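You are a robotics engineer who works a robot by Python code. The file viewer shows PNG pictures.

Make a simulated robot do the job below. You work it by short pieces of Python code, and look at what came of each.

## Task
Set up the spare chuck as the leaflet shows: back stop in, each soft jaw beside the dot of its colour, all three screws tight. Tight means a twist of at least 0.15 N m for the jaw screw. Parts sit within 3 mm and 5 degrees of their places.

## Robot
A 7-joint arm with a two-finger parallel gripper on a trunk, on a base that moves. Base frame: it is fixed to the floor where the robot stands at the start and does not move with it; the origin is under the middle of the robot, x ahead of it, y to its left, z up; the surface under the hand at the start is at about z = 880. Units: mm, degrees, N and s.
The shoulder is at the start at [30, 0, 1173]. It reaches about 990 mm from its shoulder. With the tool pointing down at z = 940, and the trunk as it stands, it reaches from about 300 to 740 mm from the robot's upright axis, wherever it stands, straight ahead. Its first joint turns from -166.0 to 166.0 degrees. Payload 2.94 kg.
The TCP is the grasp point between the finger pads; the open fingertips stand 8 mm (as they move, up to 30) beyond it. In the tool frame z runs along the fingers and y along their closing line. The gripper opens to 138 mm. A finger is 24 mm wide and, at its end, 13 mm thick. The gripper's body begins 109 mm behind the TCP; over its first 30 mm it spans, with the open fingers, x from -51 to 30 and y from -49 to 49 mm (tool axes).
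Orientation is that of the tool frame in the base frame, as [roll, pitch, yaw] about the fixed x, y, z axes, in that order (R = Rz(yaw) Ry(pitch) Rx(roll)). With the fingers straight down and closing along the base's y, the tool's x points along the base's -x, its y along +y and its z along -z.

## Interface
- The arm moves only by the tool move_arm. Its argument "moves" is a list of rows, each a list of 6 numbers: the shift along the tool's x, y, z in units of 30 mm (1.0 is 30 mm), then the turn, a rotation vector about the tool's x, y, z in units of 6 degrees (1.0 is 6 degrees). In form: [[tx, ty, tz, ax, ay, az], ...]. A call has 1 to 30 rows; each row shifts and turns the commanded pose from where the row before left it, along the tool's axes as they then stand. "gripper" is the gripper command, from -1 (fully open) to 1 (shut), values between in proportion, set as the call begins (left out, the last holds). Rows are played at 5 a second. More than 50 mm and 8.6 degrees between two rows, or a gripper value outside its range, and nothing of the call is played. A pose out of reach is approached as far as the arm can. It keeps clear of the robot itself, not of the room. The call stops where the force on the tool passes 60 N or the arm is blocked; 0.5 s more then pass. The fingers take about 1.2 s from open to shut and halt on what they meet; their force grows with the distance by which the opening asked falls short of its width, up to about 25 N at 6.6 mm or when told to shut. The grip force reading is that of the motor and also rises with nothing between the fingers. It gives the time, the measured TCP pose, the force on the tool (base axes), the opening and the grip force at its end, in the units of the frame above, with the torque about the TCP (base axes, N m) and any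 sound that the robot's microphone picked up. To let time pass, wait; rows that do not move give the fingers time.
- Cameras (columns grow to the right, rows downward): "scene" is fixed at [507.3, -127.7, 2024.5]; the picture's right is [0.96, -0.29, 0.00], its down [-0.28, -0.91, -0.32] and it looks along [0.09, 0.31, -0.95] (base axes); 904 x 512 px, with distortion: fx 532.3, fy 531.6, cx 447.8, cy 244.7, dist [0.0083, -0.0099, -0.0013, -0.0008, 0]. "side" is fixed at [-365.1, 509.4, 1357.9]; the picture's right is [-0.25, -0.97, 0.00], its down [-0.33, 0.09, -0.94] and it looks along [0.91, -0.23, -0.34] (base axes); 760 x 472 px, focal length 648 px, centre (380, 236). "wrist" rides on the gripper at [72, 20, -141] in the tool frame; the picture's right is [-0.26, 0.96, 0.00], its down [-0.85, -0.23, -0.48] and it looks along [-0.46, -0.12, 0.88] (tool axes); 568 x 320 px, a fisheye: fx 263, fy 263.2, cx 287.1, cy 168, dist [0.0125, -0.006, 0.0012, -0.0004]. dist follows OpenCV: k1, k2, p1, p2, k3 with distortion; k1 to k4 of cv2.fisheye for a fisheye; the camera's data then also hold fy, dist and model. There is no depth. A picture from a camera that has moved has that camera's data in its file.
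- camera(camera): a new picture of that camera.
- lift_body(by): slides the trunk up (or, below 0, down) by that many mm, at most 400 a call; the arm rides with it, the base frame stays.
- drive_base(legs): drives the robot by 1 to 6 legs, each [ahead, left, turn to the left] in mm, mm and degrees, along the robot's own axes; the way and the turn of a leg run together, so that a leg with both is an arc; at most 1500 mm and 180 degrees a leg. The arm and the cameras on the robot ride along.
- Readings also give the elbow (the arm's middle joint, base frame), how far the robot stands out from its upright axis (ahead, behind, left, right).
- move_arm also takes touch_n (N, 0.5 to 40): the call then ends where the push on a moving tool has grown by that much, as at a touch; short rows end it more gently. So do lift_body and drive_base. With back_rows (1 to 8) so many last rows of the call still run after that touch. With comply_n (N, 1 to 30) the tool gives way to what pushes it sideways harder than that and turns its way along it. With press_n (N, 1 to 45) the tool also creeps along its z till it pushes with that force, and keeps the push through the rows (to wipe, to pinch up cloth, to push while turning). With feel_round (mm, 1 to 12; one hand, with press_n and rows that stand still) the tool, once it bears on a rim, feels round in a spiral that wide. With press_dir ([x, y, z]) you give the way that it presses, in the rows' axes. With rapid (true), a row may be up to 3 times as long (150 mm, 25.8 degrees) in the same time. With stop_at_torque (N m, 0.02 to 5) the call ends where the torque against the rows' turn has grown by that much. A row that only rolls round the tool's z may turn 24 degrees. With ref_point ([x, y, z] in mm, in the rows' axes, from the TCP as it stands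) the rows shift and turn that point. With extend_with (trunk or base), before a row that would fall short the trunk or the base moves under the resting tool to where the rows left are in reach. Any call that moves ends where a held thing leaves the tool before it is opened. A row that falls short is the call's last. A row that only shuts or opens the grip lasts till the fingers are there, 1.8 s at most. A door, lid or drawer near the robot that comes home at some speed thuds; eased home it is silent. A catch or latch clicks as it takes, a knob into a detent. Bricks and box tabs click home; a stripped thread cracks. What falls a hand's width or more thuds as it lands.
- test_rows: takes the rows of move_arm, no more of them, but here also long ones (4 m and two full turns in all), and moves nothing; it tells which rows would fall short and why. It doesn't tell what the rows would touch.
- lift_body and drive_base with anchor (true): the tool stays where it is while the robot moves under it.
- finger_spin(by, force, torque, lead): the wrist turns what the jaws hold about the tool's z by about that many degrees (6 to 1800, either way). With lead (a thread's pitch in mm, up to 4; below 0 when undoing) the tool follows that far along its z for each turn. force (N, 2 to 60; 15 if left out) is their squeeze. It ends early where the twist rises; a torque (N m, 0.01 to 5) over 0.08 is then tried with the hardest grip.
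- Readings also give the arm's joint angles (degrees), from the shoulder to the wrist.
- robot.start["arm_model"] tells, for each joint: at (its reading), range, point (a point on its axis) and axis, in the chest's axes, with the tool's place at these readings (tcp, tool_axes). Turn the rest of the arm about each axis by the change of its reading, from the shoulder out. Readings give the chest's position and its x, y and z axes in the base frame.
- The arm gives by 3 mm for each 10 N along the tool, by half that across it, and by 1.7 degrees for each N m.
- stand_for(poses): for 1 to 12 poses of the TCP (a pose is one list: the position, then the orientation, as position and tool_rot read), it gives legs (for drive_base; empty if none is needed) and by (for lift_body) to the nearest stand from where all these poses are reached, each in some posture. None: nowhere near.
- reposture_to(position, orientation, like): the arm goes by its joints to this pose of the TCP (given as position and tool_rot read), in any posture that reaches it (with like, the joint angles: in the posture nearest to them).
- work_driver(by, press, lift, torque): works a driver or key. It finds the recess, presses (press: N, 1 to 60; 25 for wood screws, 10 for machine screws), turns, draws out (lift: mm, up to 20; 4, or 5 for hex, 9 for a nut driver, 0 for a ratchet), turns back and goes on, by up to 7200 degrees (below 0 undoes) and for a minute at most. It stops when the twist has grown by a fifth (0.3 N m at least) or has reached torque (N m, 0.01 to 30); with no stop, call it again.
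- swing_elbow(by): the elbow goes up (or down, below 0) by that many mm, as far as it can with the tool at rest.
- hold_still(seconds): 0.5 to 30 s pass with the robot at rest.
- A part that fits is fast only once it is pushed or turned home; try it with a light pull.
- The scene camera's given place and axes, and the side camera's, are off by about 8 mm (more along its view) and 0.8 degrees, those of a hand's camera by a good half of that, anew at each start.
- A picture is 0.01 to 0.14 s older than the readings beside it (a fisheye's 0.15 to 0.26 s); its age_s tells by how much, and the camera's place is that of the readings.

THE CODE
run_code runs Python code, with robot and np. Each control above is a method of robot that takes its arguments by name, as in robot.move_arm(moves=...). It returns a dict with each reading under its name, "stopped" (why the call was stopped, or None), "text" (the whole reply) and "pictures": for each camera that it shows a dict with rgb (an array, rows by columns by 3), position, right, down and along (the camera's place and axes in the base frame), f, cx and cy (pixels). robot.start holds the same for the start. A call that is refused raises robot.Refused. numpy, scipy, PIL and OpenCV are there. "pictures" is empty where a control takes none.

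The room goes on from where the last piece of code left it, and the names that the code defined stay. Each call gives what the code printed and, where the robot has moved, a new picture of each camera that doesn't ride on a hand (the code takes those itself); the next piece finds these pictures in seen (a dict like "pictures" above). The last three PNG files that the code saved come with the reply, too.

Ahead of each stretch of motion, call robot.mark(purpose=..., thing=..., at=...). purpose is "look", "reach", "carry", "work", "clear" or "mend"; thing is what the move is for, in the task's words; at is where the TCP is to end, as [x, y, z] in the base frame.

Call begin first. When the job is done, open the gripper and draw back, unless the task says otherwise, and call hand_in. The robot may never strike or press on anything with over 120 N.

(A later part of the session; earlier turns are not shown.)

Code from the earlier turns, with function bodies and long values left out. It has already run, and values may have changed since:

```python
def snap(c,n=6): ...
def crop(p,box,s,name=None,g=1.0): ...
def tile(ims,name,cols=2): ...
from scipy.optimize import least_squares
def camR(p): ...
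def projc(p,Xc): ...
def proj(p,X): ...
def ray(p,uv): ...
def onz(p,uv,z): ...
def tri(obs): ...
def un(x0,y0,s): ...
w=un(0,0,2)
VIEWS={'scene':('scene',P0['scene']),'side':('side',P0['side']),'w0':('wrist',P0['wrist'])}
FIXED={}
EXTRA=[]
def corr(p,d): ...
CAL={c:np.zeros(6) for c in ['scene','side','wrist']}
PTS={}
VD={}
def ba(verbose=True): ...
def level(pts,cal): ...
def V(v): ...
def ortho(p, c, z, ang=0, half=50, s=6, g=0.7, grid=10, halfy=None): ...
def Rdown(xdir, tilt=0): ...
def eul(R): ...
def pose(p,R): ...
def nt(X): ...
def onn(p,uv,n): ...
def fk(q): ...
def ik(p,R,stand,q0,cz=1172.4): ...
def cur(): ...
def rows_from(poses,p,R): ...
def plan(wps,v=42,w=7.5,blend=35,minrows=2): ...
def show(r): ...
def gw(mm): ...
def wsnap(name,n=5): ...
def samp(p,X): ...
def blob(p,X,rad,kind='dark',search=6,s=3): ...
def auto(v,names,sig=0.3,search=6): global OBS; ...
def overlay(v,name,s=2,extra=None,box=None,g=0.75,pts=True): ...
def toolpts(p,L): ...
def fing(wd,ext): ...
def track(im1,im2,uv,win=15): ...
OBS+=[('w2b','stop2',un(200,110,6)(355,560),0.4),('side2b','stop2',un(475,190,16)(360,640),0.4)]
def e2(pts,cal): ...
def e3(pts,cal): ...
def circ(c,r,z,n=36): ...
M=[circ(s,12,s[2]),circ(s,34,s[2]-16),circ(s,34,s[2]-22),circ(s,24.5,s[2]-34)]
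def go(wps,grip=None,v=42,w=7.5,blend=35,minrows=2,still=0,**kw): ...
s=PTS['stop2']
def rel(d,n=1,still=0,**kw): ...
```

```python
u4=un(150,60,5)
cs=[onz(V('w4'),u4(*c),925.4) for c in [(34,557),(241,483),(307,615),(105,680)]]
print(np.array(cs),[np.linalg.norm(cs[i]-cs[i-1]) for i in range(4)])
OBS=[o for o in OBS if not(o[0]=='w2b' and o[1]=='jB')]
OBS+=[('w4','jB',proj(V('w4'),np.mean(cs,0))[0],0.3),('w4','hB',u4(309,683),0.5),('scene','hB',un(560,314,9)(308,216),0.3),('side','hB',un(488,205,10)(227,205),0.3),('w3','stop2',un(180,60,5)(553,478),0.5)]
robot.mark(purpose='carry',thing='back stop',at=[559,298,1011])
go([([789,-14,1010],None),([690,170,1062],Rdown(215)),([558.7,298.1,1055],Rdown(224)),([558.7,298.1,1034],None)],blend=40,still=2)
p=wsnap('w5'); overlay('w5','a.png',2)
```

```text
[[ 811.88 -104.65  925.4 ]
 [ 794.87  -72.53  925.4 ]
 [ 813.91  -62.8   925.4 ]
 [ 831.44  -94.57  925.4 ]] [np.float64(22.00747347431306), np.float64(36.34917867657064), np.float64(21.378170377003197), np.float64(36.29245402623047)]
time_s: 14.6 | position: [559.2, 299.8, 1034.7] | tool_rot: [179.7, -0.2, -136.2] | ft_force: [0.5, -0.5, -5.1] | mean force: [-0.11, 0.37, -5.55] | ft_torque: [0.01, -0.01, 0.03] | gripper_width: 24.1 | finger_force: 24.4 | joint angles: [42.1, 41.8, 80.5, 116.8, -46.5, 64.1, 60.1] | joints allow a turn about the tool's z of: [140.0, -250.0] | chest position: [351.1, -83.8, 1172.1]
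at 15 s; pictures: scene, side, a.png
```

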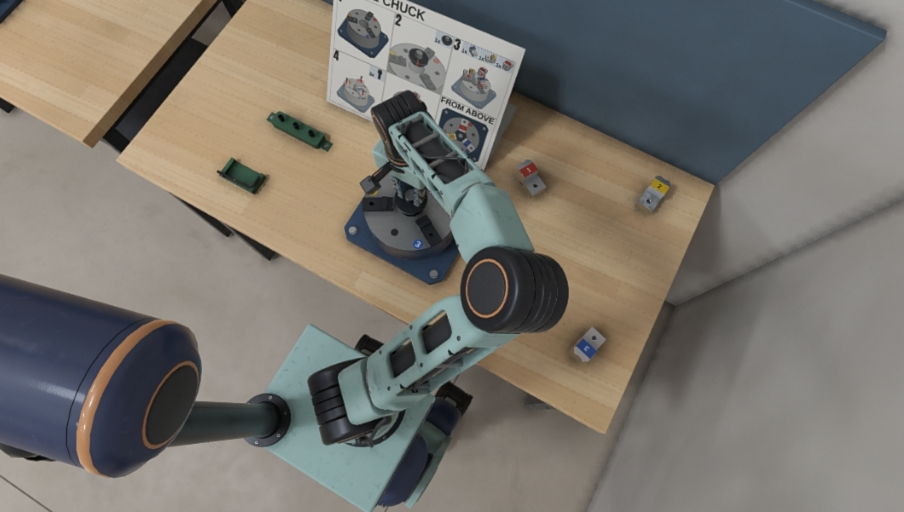

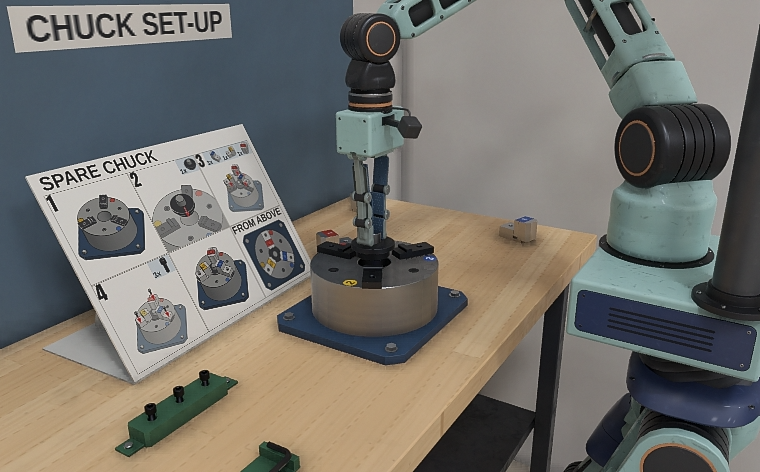

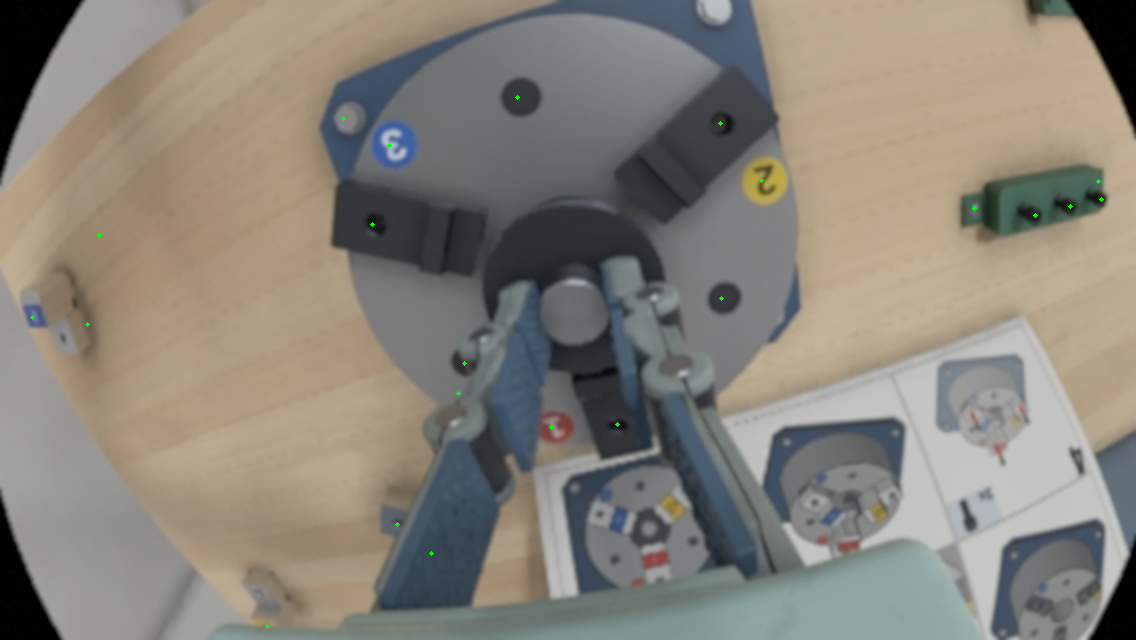

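```python
auto('w5',['g1','g2','dotY','dotB','dotR','holeY','holeB','holeR'],0.25,4)
OBS+=[('w5','bFR',w(347,119),0.5)]
ba()
p=V('w5')
zk=p['tcp'][2]-15.2
Y,c=blob(p,np.r_[p['tcp'][:2],zk],12.3,'bright',4); print('knob',Y,p['R'].T@(Y-p['tcp']))
print(np.mean([PTS[k] for k in ['holeY','holeB','holeR']],0),np.mean([PTS[k] for k in ['g1','g2','g3']],0),np.mean([PTS[k] for k in ['dotY','dotB','dotR']],0))
print(VD)
C=np.mean([PTS[k] for k in ['g1','g2','g3','dotY','dotB','dotR']],0)
overlay('w5','a.png',5,[circ(C,100,C[2],90),circ(C,25,C[2]),circ(Y,12.3,zk),circ(Y,33.3,zk-17)],(150,0,410,240),g=0.55)
overlay('w5','b.png',12,None,(470,70,568,130),g=0.55)
VIEWS['side5']=('side',snap('side')); overlay('side5','c.png',10,[circ(C,100,C[2],90),circ(C,25,C[2]),circ(Y,33.3,zk-17),circ(Y,24.5,zk-35)],(305,220,445,300),g=0.55)
```

```text
w5 g1 [-0.44  1.7 ] score 50 [361.81 148.76]
w5 g2 [-0.58  1.5 ] score 43 [260.1   48.13]
w5 dotY [-0.63  1.61] score 71 [382.07  89.92]
w5 dotB [-0.76  1.99] score 63 [196.59  71.94]
w5 dotR [-0.46  2.19] score 32 [277.39 213.28]
w5 holeY [-1.17  2.65] score 12 [363.19  61.62]
w5 holeB [-1.01  1.31] score 14 [187.24 111.06]
w5 holeR [-0.2   1.39] score 12 [309.32 212.  ]
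scene rms 0.17 []
side rms 0.18 []
w0 rms 0.24 [('jB', [0.2, 0.7])]
w1 rms 0.19 []
w2b rms 0.26 []
side2b rms 0.11 []
w3 rms 0.14 []
w4 rms 0.11 []
w5 rms 0.26 []
scene [ 3.73  2.97 13.91 -1.07 -0.14 -0.08] +- [2.66 2.83 1.72 0.15 0.13 0.07]
side [-9.   -2.84  5.54 -0.02 -0.4   0.27] +- [1.6  1.66 1.9  0.08 0.08 0.09]
wrist [ 0.92 -0.22 -5.33  0.21 -0.18  0.2 ] +- [0.4  0.54 1.05 0.09 0.09 0.09]
bFR [563.   160.85 901.  ] +- [0.72 0.54 1.19]
bRR [695.67 289.79 901.22] +- [0.95 1.8  2.05]
dotB [546.85 211.23 973.1 ] +- [0.63 0.42 1.05]
dotR [638.85 332.92 973.47] +- [0.82 0.54 1.33]
dotY [487.89 351.99 973.14] +- [0.65 0.45 1.06]
g1 [540.91 366.75 973.12] +- [0.68 0.46 1.06]
g2 [507.67 249.88 973.07] +- [0.61 0.41 1.05]
g3 [625.46 279.82 973.08] +- [0.74 0.45 1.06]
hB [841.97 -68.14 903.68] +- [1.06 0.59 1.37]
hR [841.6  290.52 904.83] +- [1.   0.7  1.34]
holeB [577.15 218.97 983.57] +- [0.66 0.45 1.06]
holeR [616.01 356.03 983.55] +- [0.79 0.5  1.07]
holeY [477.9  321.64 983.53] +- [0.68 0.48 1.07]
jB [812.72 -84.2  926.15] +- [0.9  0.55 1.21]
jR [833.32 322.8  926.25] +- [0.94 0.65 1.21]
jY [1097.74  200.94  926.19] +- [1.47 0.85 1.23]
rivL [301.57 647.54 887.64] +- [0.99 1.   1.41]
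rivR [408.85 536.1  887.77] +- [0.95 0.77 1.39]
s1 [327.2  622.34 918.41] +- [1.18 1.04 1.42]
s2 [356.49 592.13 918.4 ] +- [1.18 1.   1.42]
s3 [385.6  561.94 918.39] +- [1.2  0.96 1.42]
stop [701.45   1.11 917.47] +- [0.81 0.55 1.19]
stop2 [787.97 -13.46 917.44] +- [0.83 0.44 1.19]
tc [ 801.57 -251.95  874.77] +- [1.58 1.65 2.54]
knob [ 559.64  300.63 1019.5 ] [-0.95  0.21 15.2 ]
[557.02 298.88 983.55] [558.01 298.82 973.09] [557.86 298.71 973.24]
{'w0': array([-0.11, -0.05, -0.07, -0.02, -0.02, -0.01]), 'w1': array([ 0.21, -0.09, -0.04,  0.03,  0.06,  0.  ]), 'w2': array([ 0.05,  0.09,  0.06, -0.02, -0.03, -0.01]), 'w2b': array([ 0.28,  0.19,  0.08, -0.01,  0.02,  0.03]), 'w3': array([ 0.01, -0.14, -0.01,  0.02,  0.  , -0.  ]), 'w4': array([-0.18,  0.07, -0.09, -0.01, -0.03, -0.  ]), 'w5': array([-0.34, -0.07,  0.03,  0.02, -0.06, -0.01])}
at 15 s; pictures: a.png, b.png, c.png
```

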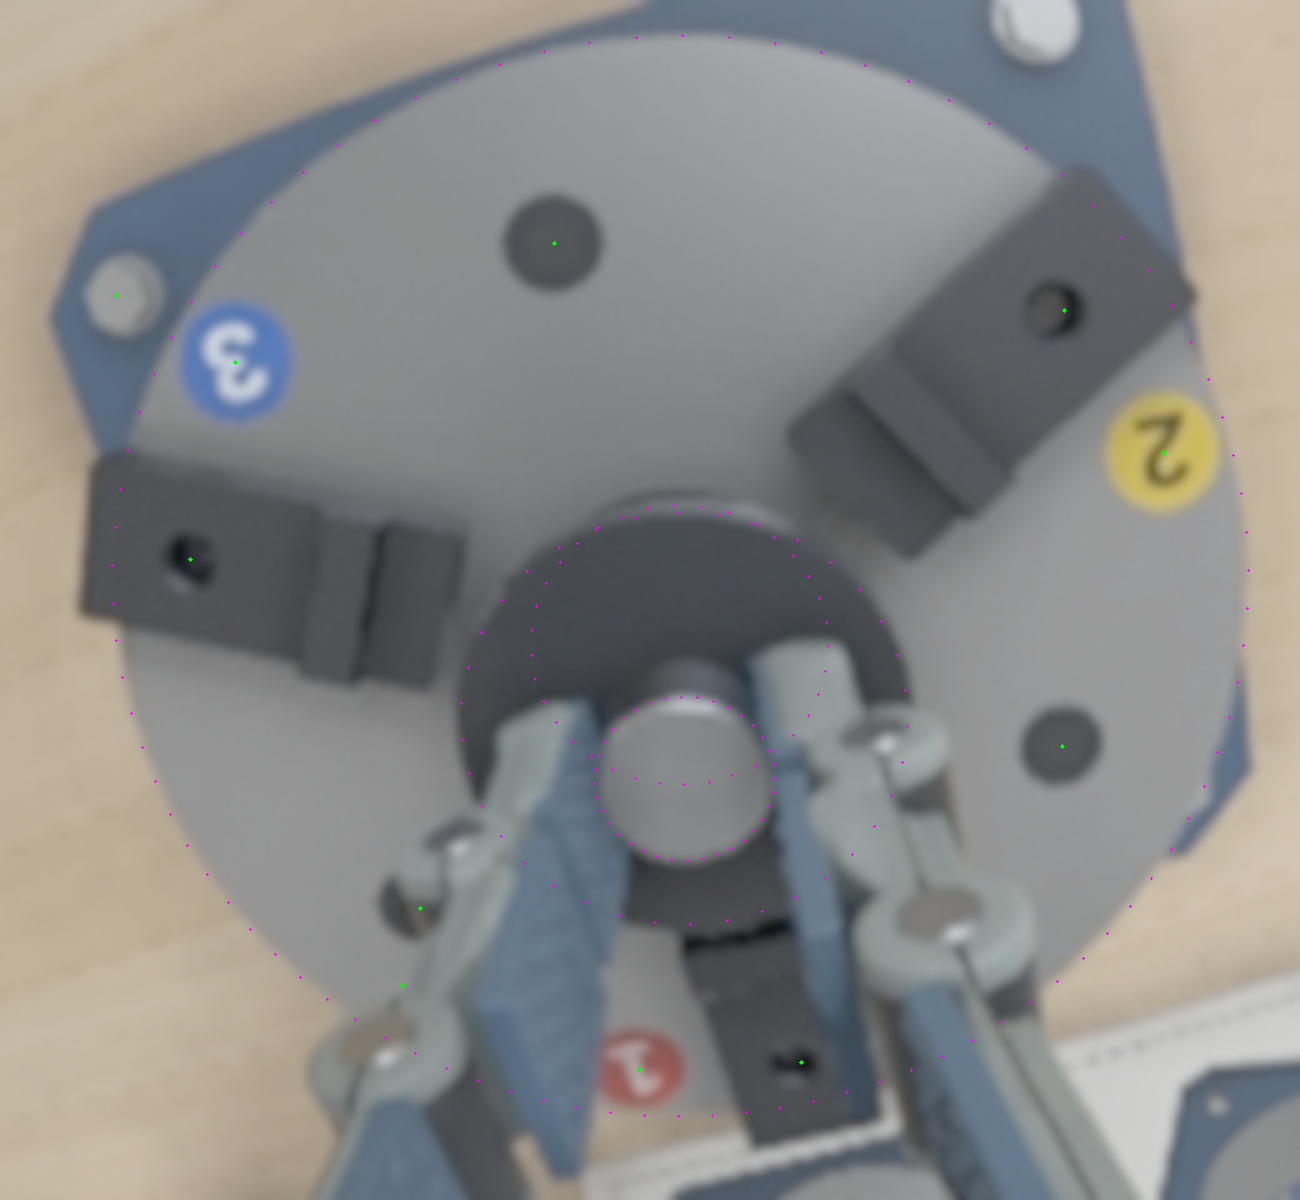

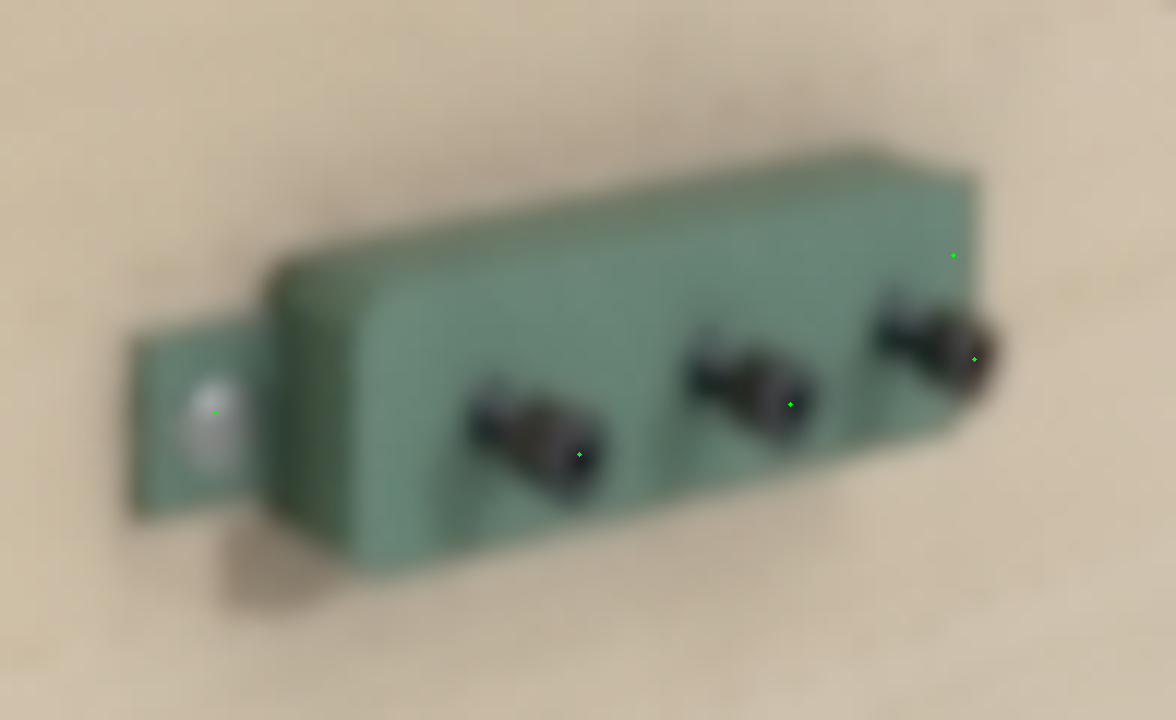

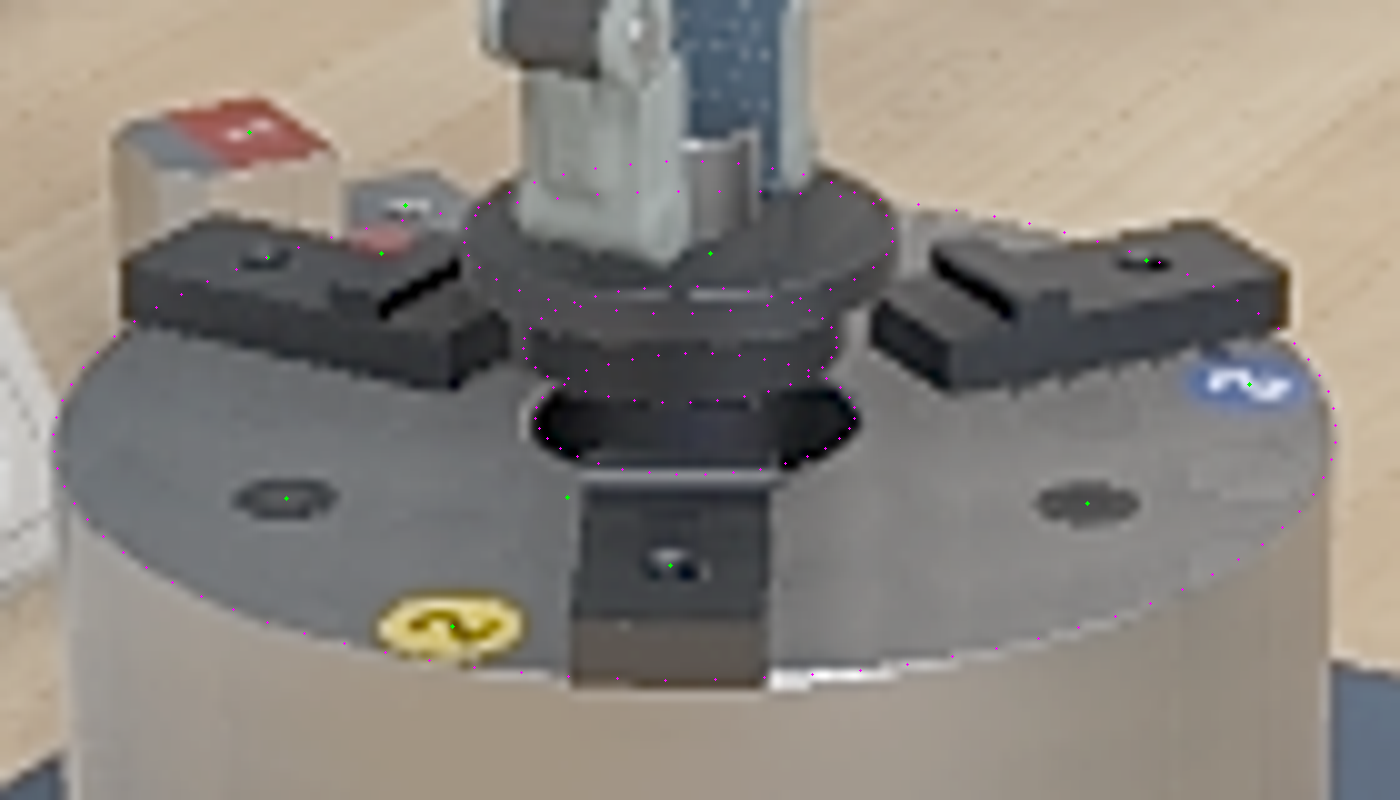

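```python
p0,R0=cur(); tgt=p0[:2]+(C[:2]-Y[:2])
R=Rdown(224)
go([(np.r_[tgt,1028],R),(np.r_[tgt,1005],R)],v=3,blend=2,touch_n=9)
p=wsnap('w6')
VIEWS['side6']=('side',snap('side')); overlay('side6','c.png',10,[circ(C,33.3,C[2]),circ(C,33.3,C[2]+6)],(305,220,445,300),g=0.55)
overlay('w6','a.png',4,[circ(C,100,C[2],90),circ(C,33.3,C[2]+6)],(130,0,430,260),g=0.55)
```

```text
time_s: 17.5 | position: [558.5, 299.0, 1009.8] | tool_rot: [-179.9, 0.0, -136.2] | ft_force: [-1.5, 1.2, -3.0] | ft_torque: [0.02, 0.03, 0.0] | gripper_width: 24.1 | finger_force: 24.9 | joint angles: [40.3, 43.0, 77.6, 118.8, -49.5, 61.3, 62.4] | joints allow a turn about the tool's z of: [140.0, -250.0] | chest position: [351.2, -85.0, 1172.4] | stopped in row 12: the force on the tool changed by as much as was asked; the commanded pose now lies on the row's line, as far along as the tool got
at 18 s; pictures: scene, side, c.png, a.png
```

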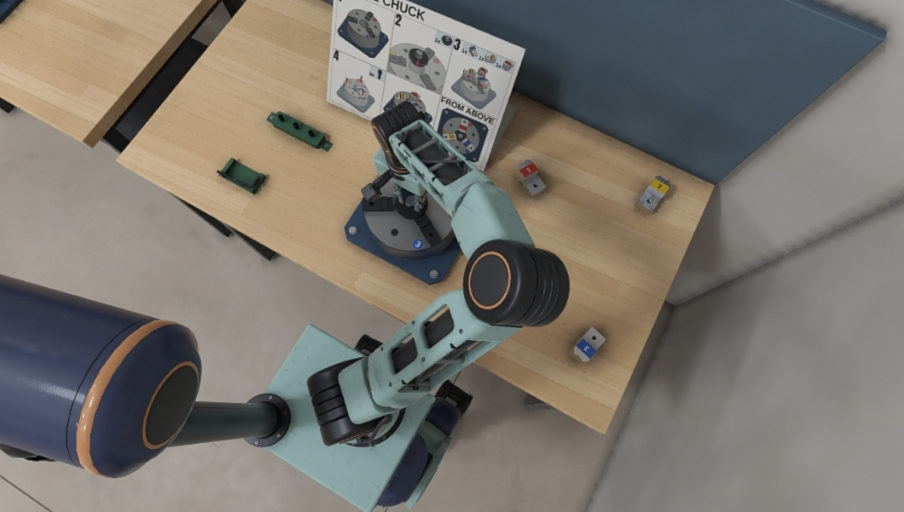

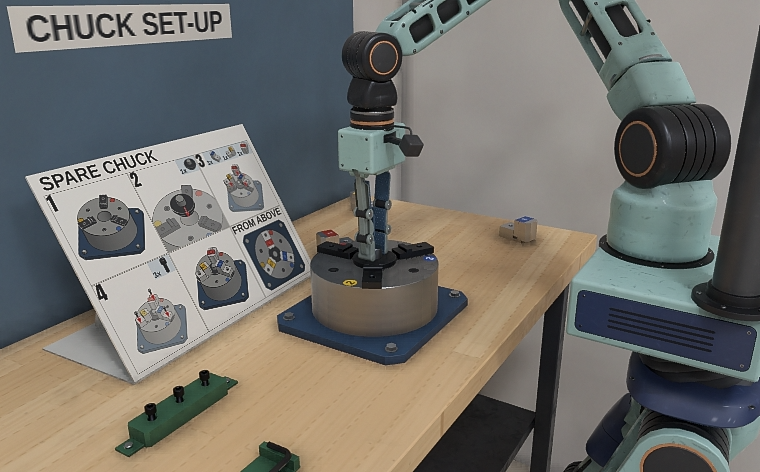

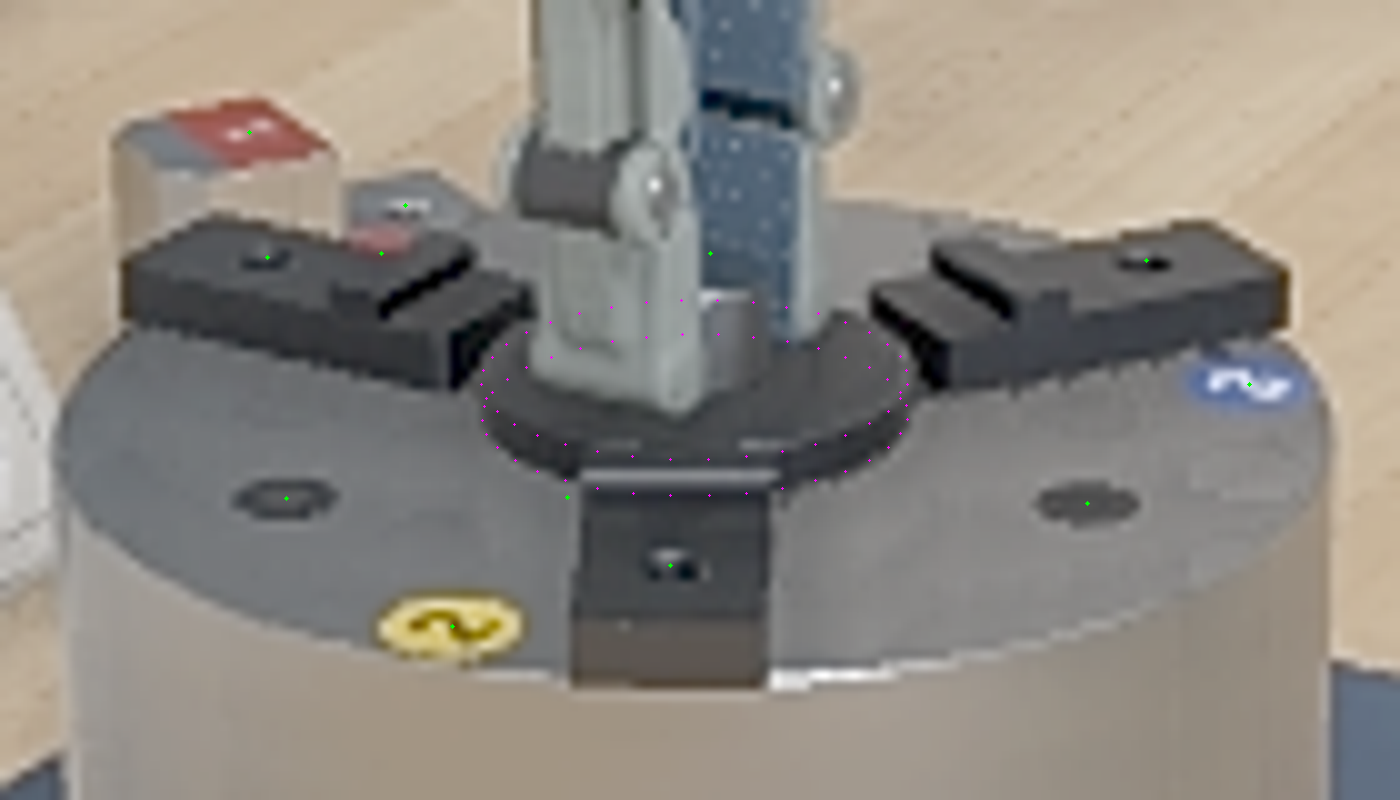

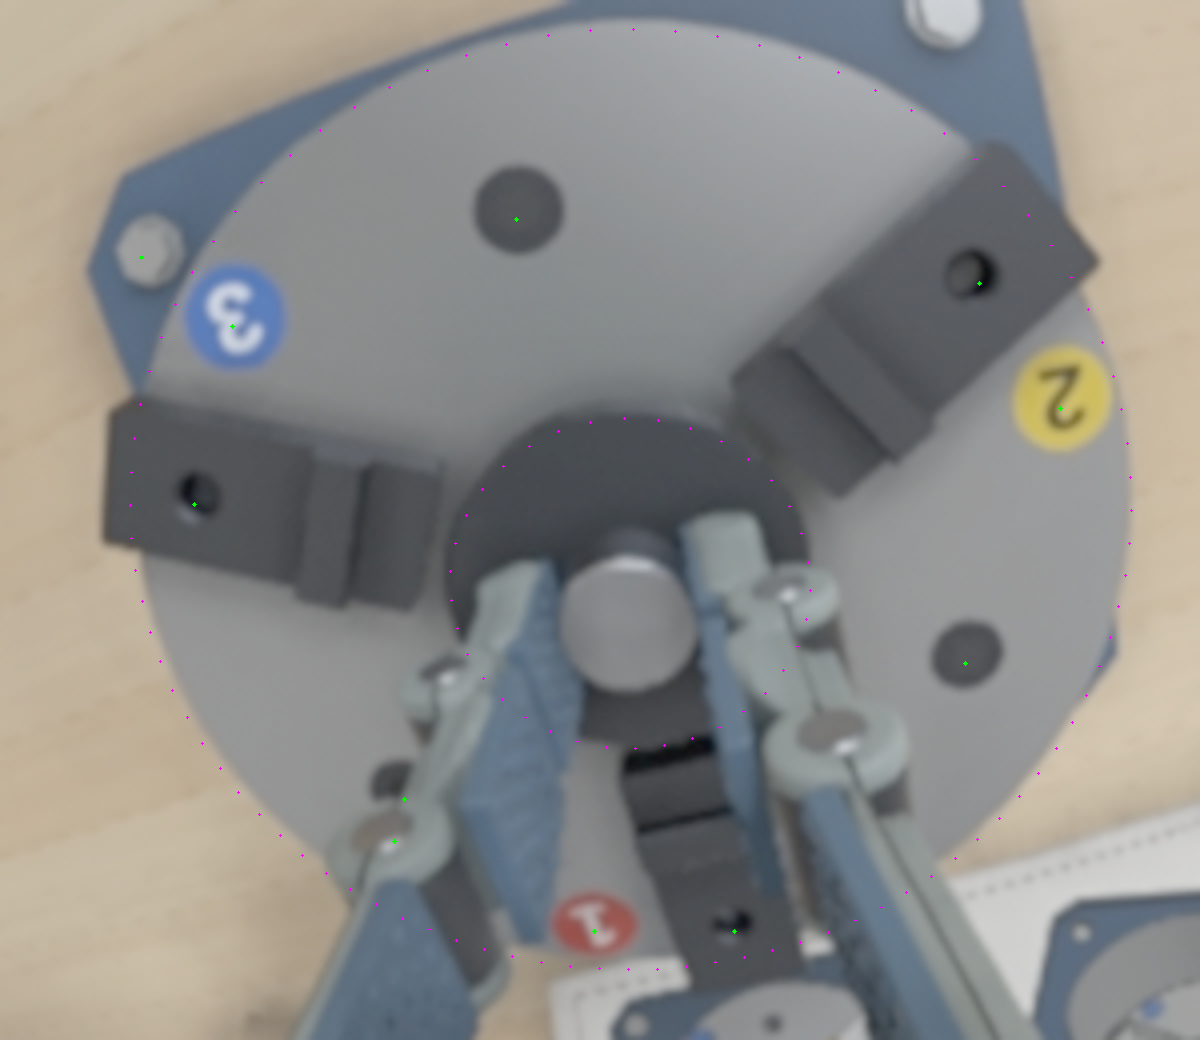

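```python
robot.mark(purpose='work',thing='back stop',at=[558,299,1009])
show(robot.move_arm(moves=[[0.]*6]*3,press_n=15))
p=wsnap('w7')
VIEWS['side7']=('side',snap('side')); overlay('side7','c.png',14,[circ(C,33.6,C[2]),circ(C,33.6,C[2]+6)],(340,235,410,285),g=0.55)
auto('w7',['g1','g2','dotY','dotB','dotR'],0.25,4)
```

```text
time_s: 18.3 | position: [558.4, 299.0, 1009.8] | tool_rot: [-179.9, 0.1, -136.2] | ft_force: [-1.1, 0.5, 10.4] | mean force: [-1.32, 2.38, 6.11] | ft_torque: [0.14, 0.14, -0.02] | gripper_width: 24.1 | finger_force: 25.2 | joint angles: [40.1, 43.0, 77.4, 118.7, -49.6, 61.2, 62.4] | joints allow a turn about the tool's z of: [140.0, -250.0] | chest position: [350.5, -84.8, 1172.5]
w7 g1 [-1.68 -0.53] score 50 [371.35 163.31]
w7 g2 [-1.62 -0.16] score 44 [259.26  52.05]
w7 dotY [-1.54 -0.49] score 76 [395.17  99.36]
w7 dotB [-1.85  0.1 ] score 67 [188.28  78.89]
w7 dotR [-1.75 -0.84] score 39 [278.07 230.73]
at 18 s; pictures: scene, side, c.png
```

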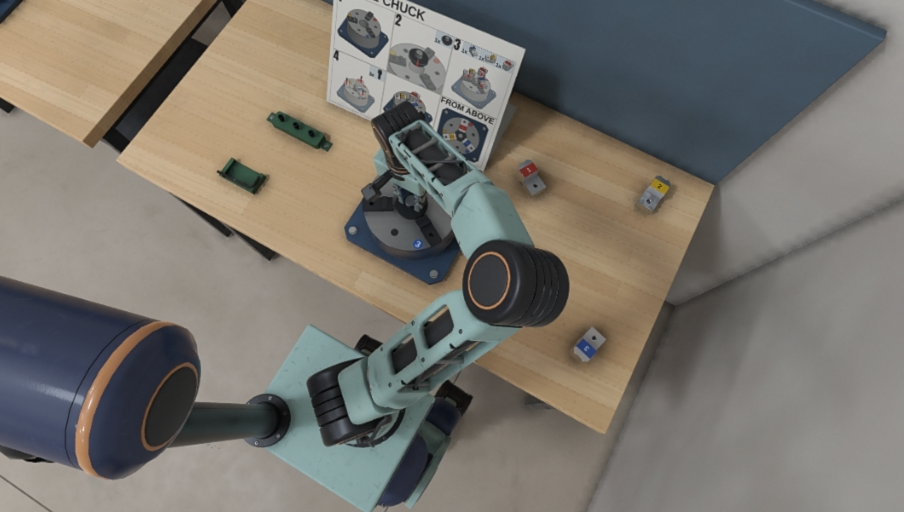

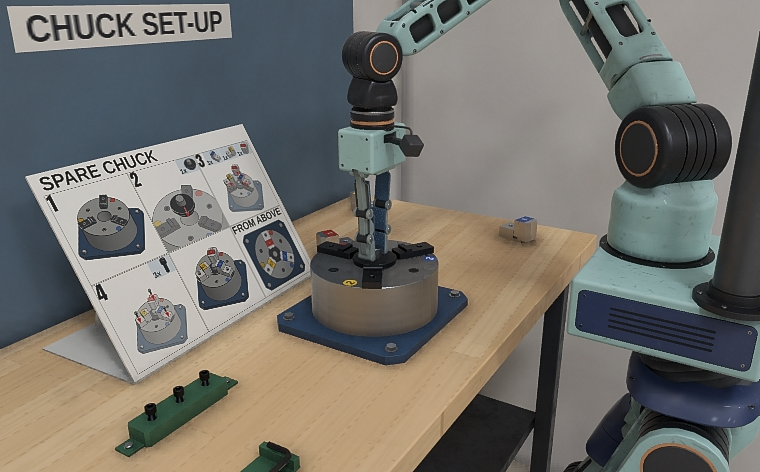

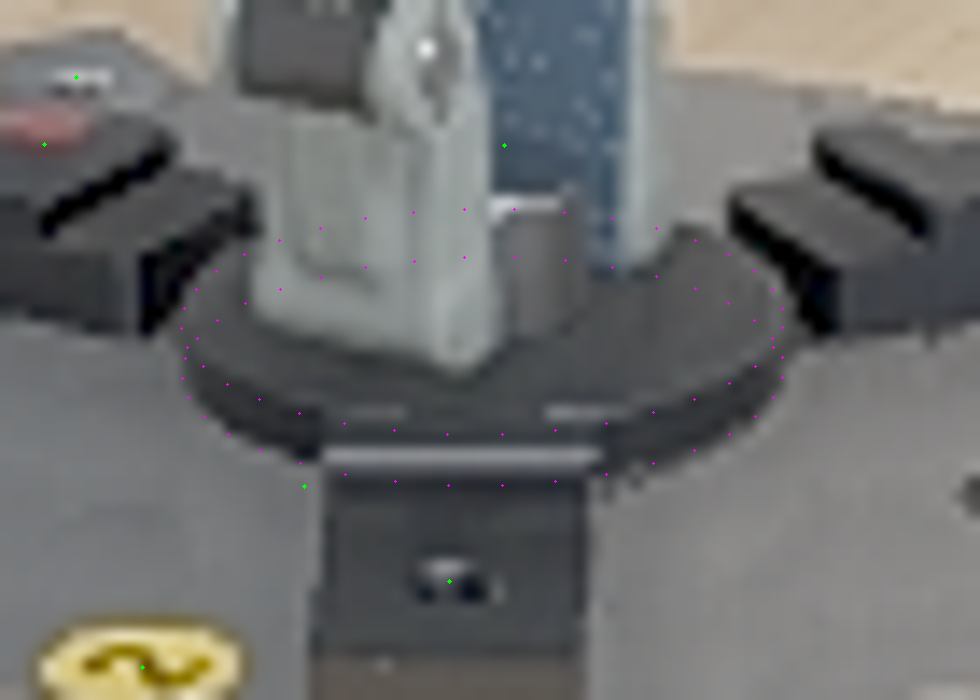

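```python
import inspect
VSIG=np.array([.6,.6,.6,.1,.1,.1])
def ba(verbose=True):
    names=sorted({o[1] for o in OBS})
    names=[n for n in names if sum(o[1]==n for o in OBS)>=2 or n in FIXED]
    for n in names:
        if n not in PTS:
            PTS[n]=tri([(corr(VIEWS[v][1],CAL[VIEWS[v][0]]),uv) for v,k,uv,s in OBS if k==n])[0]
    cams=['scene','side','wrist']
    byv={v:[o for o in OBS if o[0]==v and o[1] in names] for v in VIEWS}
    wv=[v for v in VIEWS if VIEWS[v][0]=='wrist' and byv[v]]
    x0=np.r_[np.concatenate([CAL[c] for c in cams]),np.zeros(6*len(wv)),np.concatenate([PTS[n] for n in names])]
    def unp(x):
        cal={c:x[6*i:6*i+6] for i,c in enumerate(cams)}; vd={v:x[18+6*i:24+6*i] for i,v in enumerate(wv)}
        o=18+6*len(wv); return cal,vd,{n:x[o+3*i:o+3*i+3] for i,n in enumerate(names)}
    def res(x,show=False):
        cal,vd,pts=unp(x); r=[]
        for c in cams:
            s=np.array([4,4,8,.55,.55,.55])*(0.55 if c=='wrist' else 1); r+=list(cal[c]/s)
        for v in wv:
            p=VIEWS[v][1]; t=camR(p).T@(p['tcp']-p['position']) if 'tcp' in p else np.array([0,-2,160.])
            d=vd[v].copy(); d[:3]+=np.cross(np.radians(d[3:]),t); r+=list(d/VSIG)
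            if show: print(v,'tcp err',d)
        for v,(c,p) in VIEWS.items():
            if not byv[v]: continue
            q=corr(p,cal[c]+(vd[v] if v in vd else 0))
            e=proj(q,np.array([pts[o[1]] for o in byv[v]]))-np.array([o[2] for o in byv[v]])
            if show:
                bad=[(o[1],ee.round(1).tolist()) for o,ee in zip(byv[v],e) if np.abs(ee).max()>2*o[3]]
                if bad: print(v,bad)
            r+=list((e/np.array([o[3] for o in byv[v]])[:,None]).ravel())
        for f in EXTRA: r+=list(f(pts,cal))
        return np.array(r)
    s=least_squares(res,x0,loss='soft_l1',f_scale=2.5)
    cal,vd,pts=unp(s.x); CAL.update(cal); PTS.update(pts); VD.update(vd)
    sd=np.sqrt(np.diag(np.linalg.inv(s.jac.T@s.jac))); c2,_,p2=unp(sd)
    res(s.x,True)
    for c in cams: print(c,cal[c],'+-',c2[c])
    for n in names:
        if verbose is True or n in verbose: print(n,pts[n],'+-',p2[n])
u5=un(150,0,5); u6=un(130,0,4); u7=un(470,70,12)
OBS=[o for o in OBS if not(o[0]=='w5' and o[1][:4]=='hole')]
OBS=[(o[0],o[1],o[2],0.6) if o[1][:4]=='hole' else o for o in OBS]
OBS+=[('w5','holeY',u5(1054,310),0.3),('w5','holeB',u5(192,562),0.3),('w5','holeR',u5(794,1064),0.4),('w5','rivR',u7(217,415),0.5),('w5','s3',u7(582,453),0.5),('w5','s2',u7(797,401),0.5)]
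ba()
C=np.mean([PTS[k] for k in ['g1','g2','g3','dotY','dotB','dotR']],0); print(C)
for k in ['g1','g2','g3','holeY','holeB','holeR']:
    d=PTS[k]-C; print(k,np.hypot(*d[:2]),np.degrees(np.arctan2(d[1],d[0]))%60,d[2])
def U(a): return np.array([np.cos(np.radians(a)),np.sin(np.radians(a)),0])
zm=C[2]+10
tile([ortho(V(v),C+70*U(an),zm,an,42,8,0.45,10,24) for v in ('w5','w7') for an in (164.25,284.25)],'a.png')
tile([ortho(V('w4'),PTS['jB'],PTS['jB'][2]-dz,28.5,60,8,0.8,10,28) for dz in (0,22,40)],'b.png',1)
```

```text
w0 tcp err [-0.38 -0.17 -0.14 -0.05 -0.01 -0.  ]
w1 tcp err [ 0.54 -0.41 -0.11  0.04  0.07  0.03]
w2b tcp err [ 0.55  0.28  0.19  0.   -0.02  0.05]
w3 tcp err [ 0.08 -0.3  -0.02  0.    0.   -0.  ]
w4 tcp err [-0.35  0.08 -0.18 -0.01 -0.01 -0.  ]
w5 tcp err [-0.39 -0.57 -0.08  0.05 -0.08  0.  ]
w7 tcp err [-0.45  1.05  0.08 -0.    0.   -0.05]
w0 [('jB', [0.3, 0.7])]
scene [ 4.25  2.13 13.44 -1.13 -0.17 -0.13] +- [2.59 2.87 1.86 0.15 0.13 0.08]
side [-7.69 -2.69  5.49 -0.03 -0.45  0.23] +- [1.74 1.74 1.98 0.08 0.09 0.09]
wrist [ 1.11  0.06 -5.37  0.28 -0.23  0.12] +- [0.41 0.57 1.08 0.1  0.09 0.1 ]
bFR [562.83 160.6  901.01] +- [0.74 0.55 1.21]
bRR [695.52 289.63 900.83] +- [1.   1.82 2.1 ]
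dotB [546.53 211.   972.89] +- [0.65 0.43 1.08]
dotR [638.54 332.63 973.26] +- [0.85 0.52 1.31]
dotY [487.4  351.73 972.96] +- [0.67 0.47 1.08]
g1 [540.4  366.53 972.92] +- [0.7  0.47 1.09]
g2 [507.3  249.62 972.88] +- [0.63 0.42 1.08]
g3 [625.14 279.64 972.86] +- [0.77 0.46 1.09]
hB [842.33 -68.3  903.31] +- [1.15 0.65 1.4 ]
hR [841.42 290.51 904.3 ] +- [1.06 0.73 1.38]
holeB [577.3  219.18 982.95] +- [0.7  0.47 1.13]
holeR [616.61 355.38 982.89] +- [0.88 0.58 1.14]
holeY [478.28 320.34 982.87] +- [0.68 0.5  1.14]
jB [813.19 -84.49 925.69] +- [1.   0.63 1.25]
jR [833.08 322.76 925.77] +- [1.01 0.68 1.25]
jY [1097.8   201.21  925.72] +- [1.56 0.9  1.27]
rivL [300.76 646.92 887.44] +- [1.05 1.04 1.38]
rivR [408.24 535.67 887.56] +- [0.94 0.8  1.36]
s1 [326.35 621.74 918.36] +- [1.21 1.07 1.36]
s2 [355.45 591.59 918.37] +- [1.06 0.99 1.36]
s3 [384.79 561.41 918.34] +- [1.03 0.95 1.36]
stop [701.57   0.87 917.19] +- [0.86 0.58 1.22]
stop2 [788.06 -13.37 917.17] +- [0.92 0.51 1.23]
tc [ 801.91 -252.34  874.8 ] +- [1.65 1.71 2.64]
[557.55 298.53 972.96]
g1 70.13132046606621 44.15308181741729 -0.03892214321786014
g2 70.12237318625398 44.218265127480265 -0.0828862447898473
g3 70.17674025124948 44.38751469283265 -0.10084584407672992
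holeY 82.21664986145466 44.61183815995159 9.907958627642188
holeB 81.76278126937771 43.981006526374344 9.992886267460108
holeR 81.97612428024512 43.91390030024089 9.93284510323815
at 18 s; pictures: a.png, b.png
```

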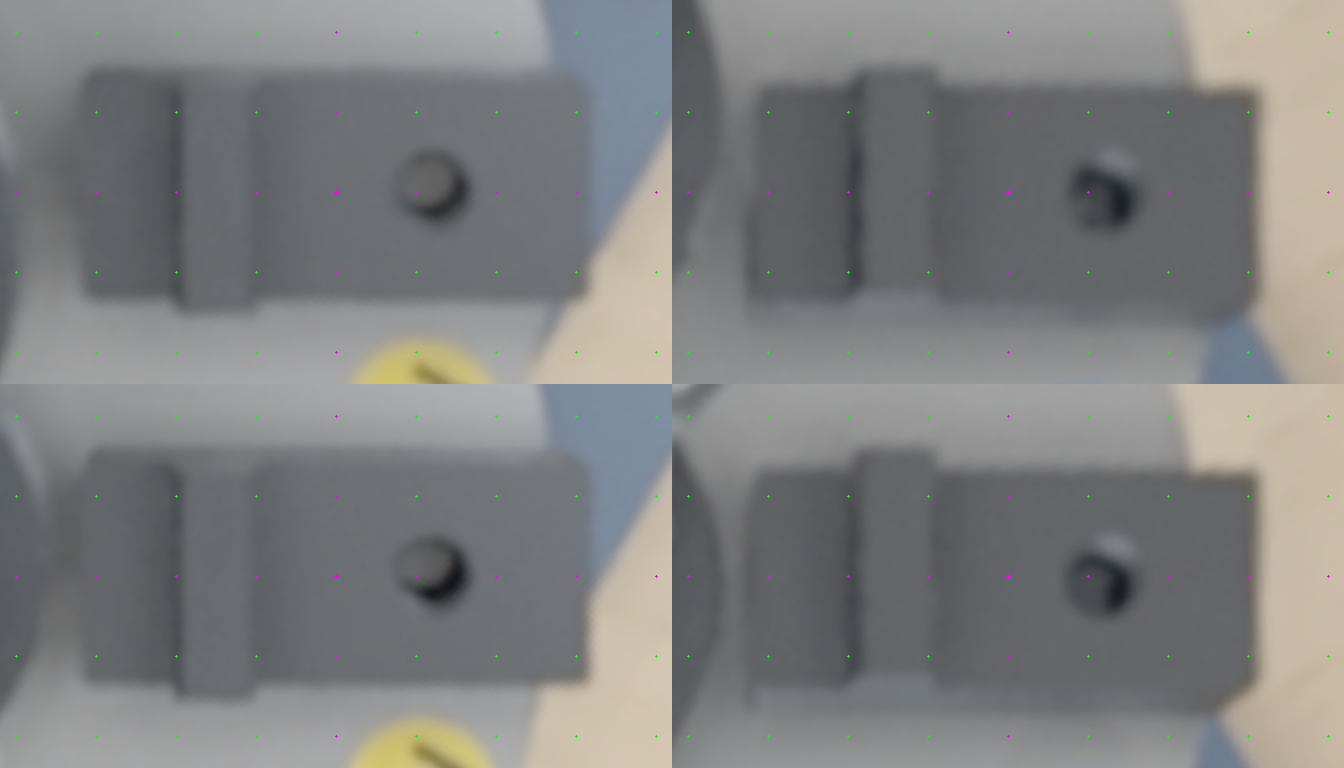

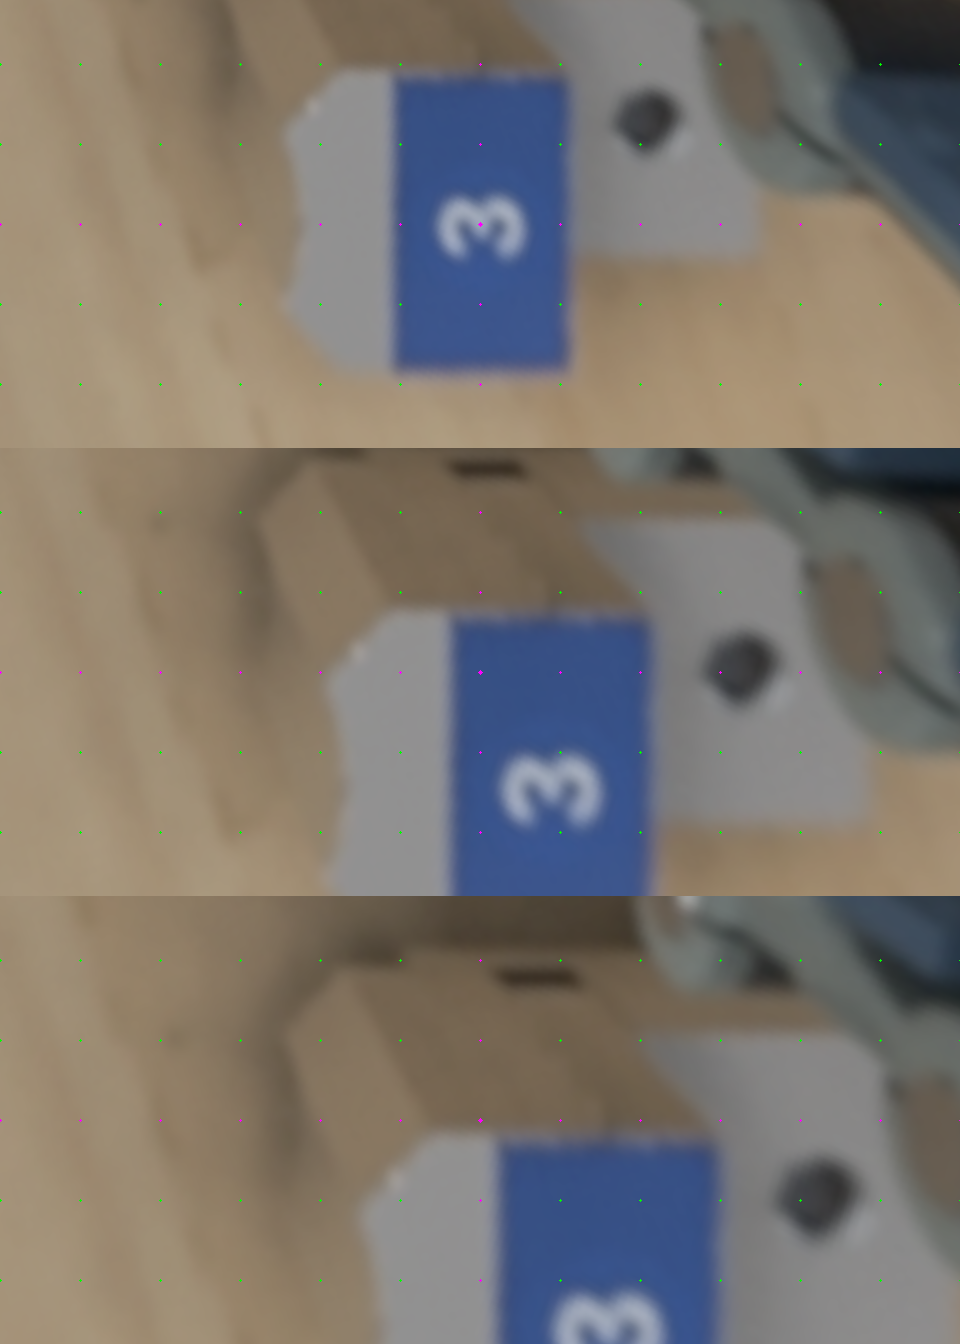

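```python
robot.mark(purpose='clear',thing='back stop',at=[558,299,1010])
show(robot.move_arm(moves=[[0.]*6],gripper=gw(42)))
gB=PTS['jB']+6*U(28.5)
robot.mark(purpose='reach',thing='blue soft jaw',at=[float(gB[0]),float(gB[1]),923])
go([([558.4,299,1075],None),([gB[0]-40,gB[1]+60,1020],Rdown(210)),([gB[0],gB[1],975],Rdown(208.5))],blend=40,still=2)
p=wsnap('w8'); overlay('w8','a.png',2)
tile([ortho(V('w8'),PTS['jB'],PTS['jB'][2]-dz,28.5,60,8,0.8,10,28) for dz in (0,22)],'b.png',1)
VIEWS['side8']=('side',snap('side')); overlay('side8','c.png',14,[circ(C,33.6,C[2]),circ(C,33.6,C[2]+6)],(340,235,410,285),g=0.55)
```

```text
time_s: 19.7 | position: [558.4, 299.2, 1009.9] | tool_rot: [-179.9, 0.1, -136.2] | ft_force: [-0.4, -0.2, 0.1] | mean force: [-0.11, -0.13, -1.05] | ft_torque: [0.0, 0.03, 0.01] | gripper_width: 41.6 | finger_force: 0.1 | joint angles: [40.2, 42.9, 77.4, 118.7, -49.4, 61.2, 62.3] | joints allow a turn about the tool's z of: [140.0, -250.0] | chest position: [350.9, -84.4, 1172.4]
time_s: 23.2 | position: [820.8, -85.2, 969.3] | tool_rot: [-180.0, 0.0, -151.3] | ft_force: [0.5, 0.5, 0.0] | mean force: [0.72, -0.06, -0.36] | ft_torque: [0.0, 0.01, 0.0] | gripper_width: 41.6 | finger_force: 0.0 | joint angles: [100.2, 57.2, 76.6, 112.0, -62.3, 67.6, 17.4] | joints allow a turn about the tool's z of: [250.0, -190.0] | chest position: [350.7, -84.4, 1172.5]
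at 23 s; pictures: scene, side, a.png, b.png, c.png
```

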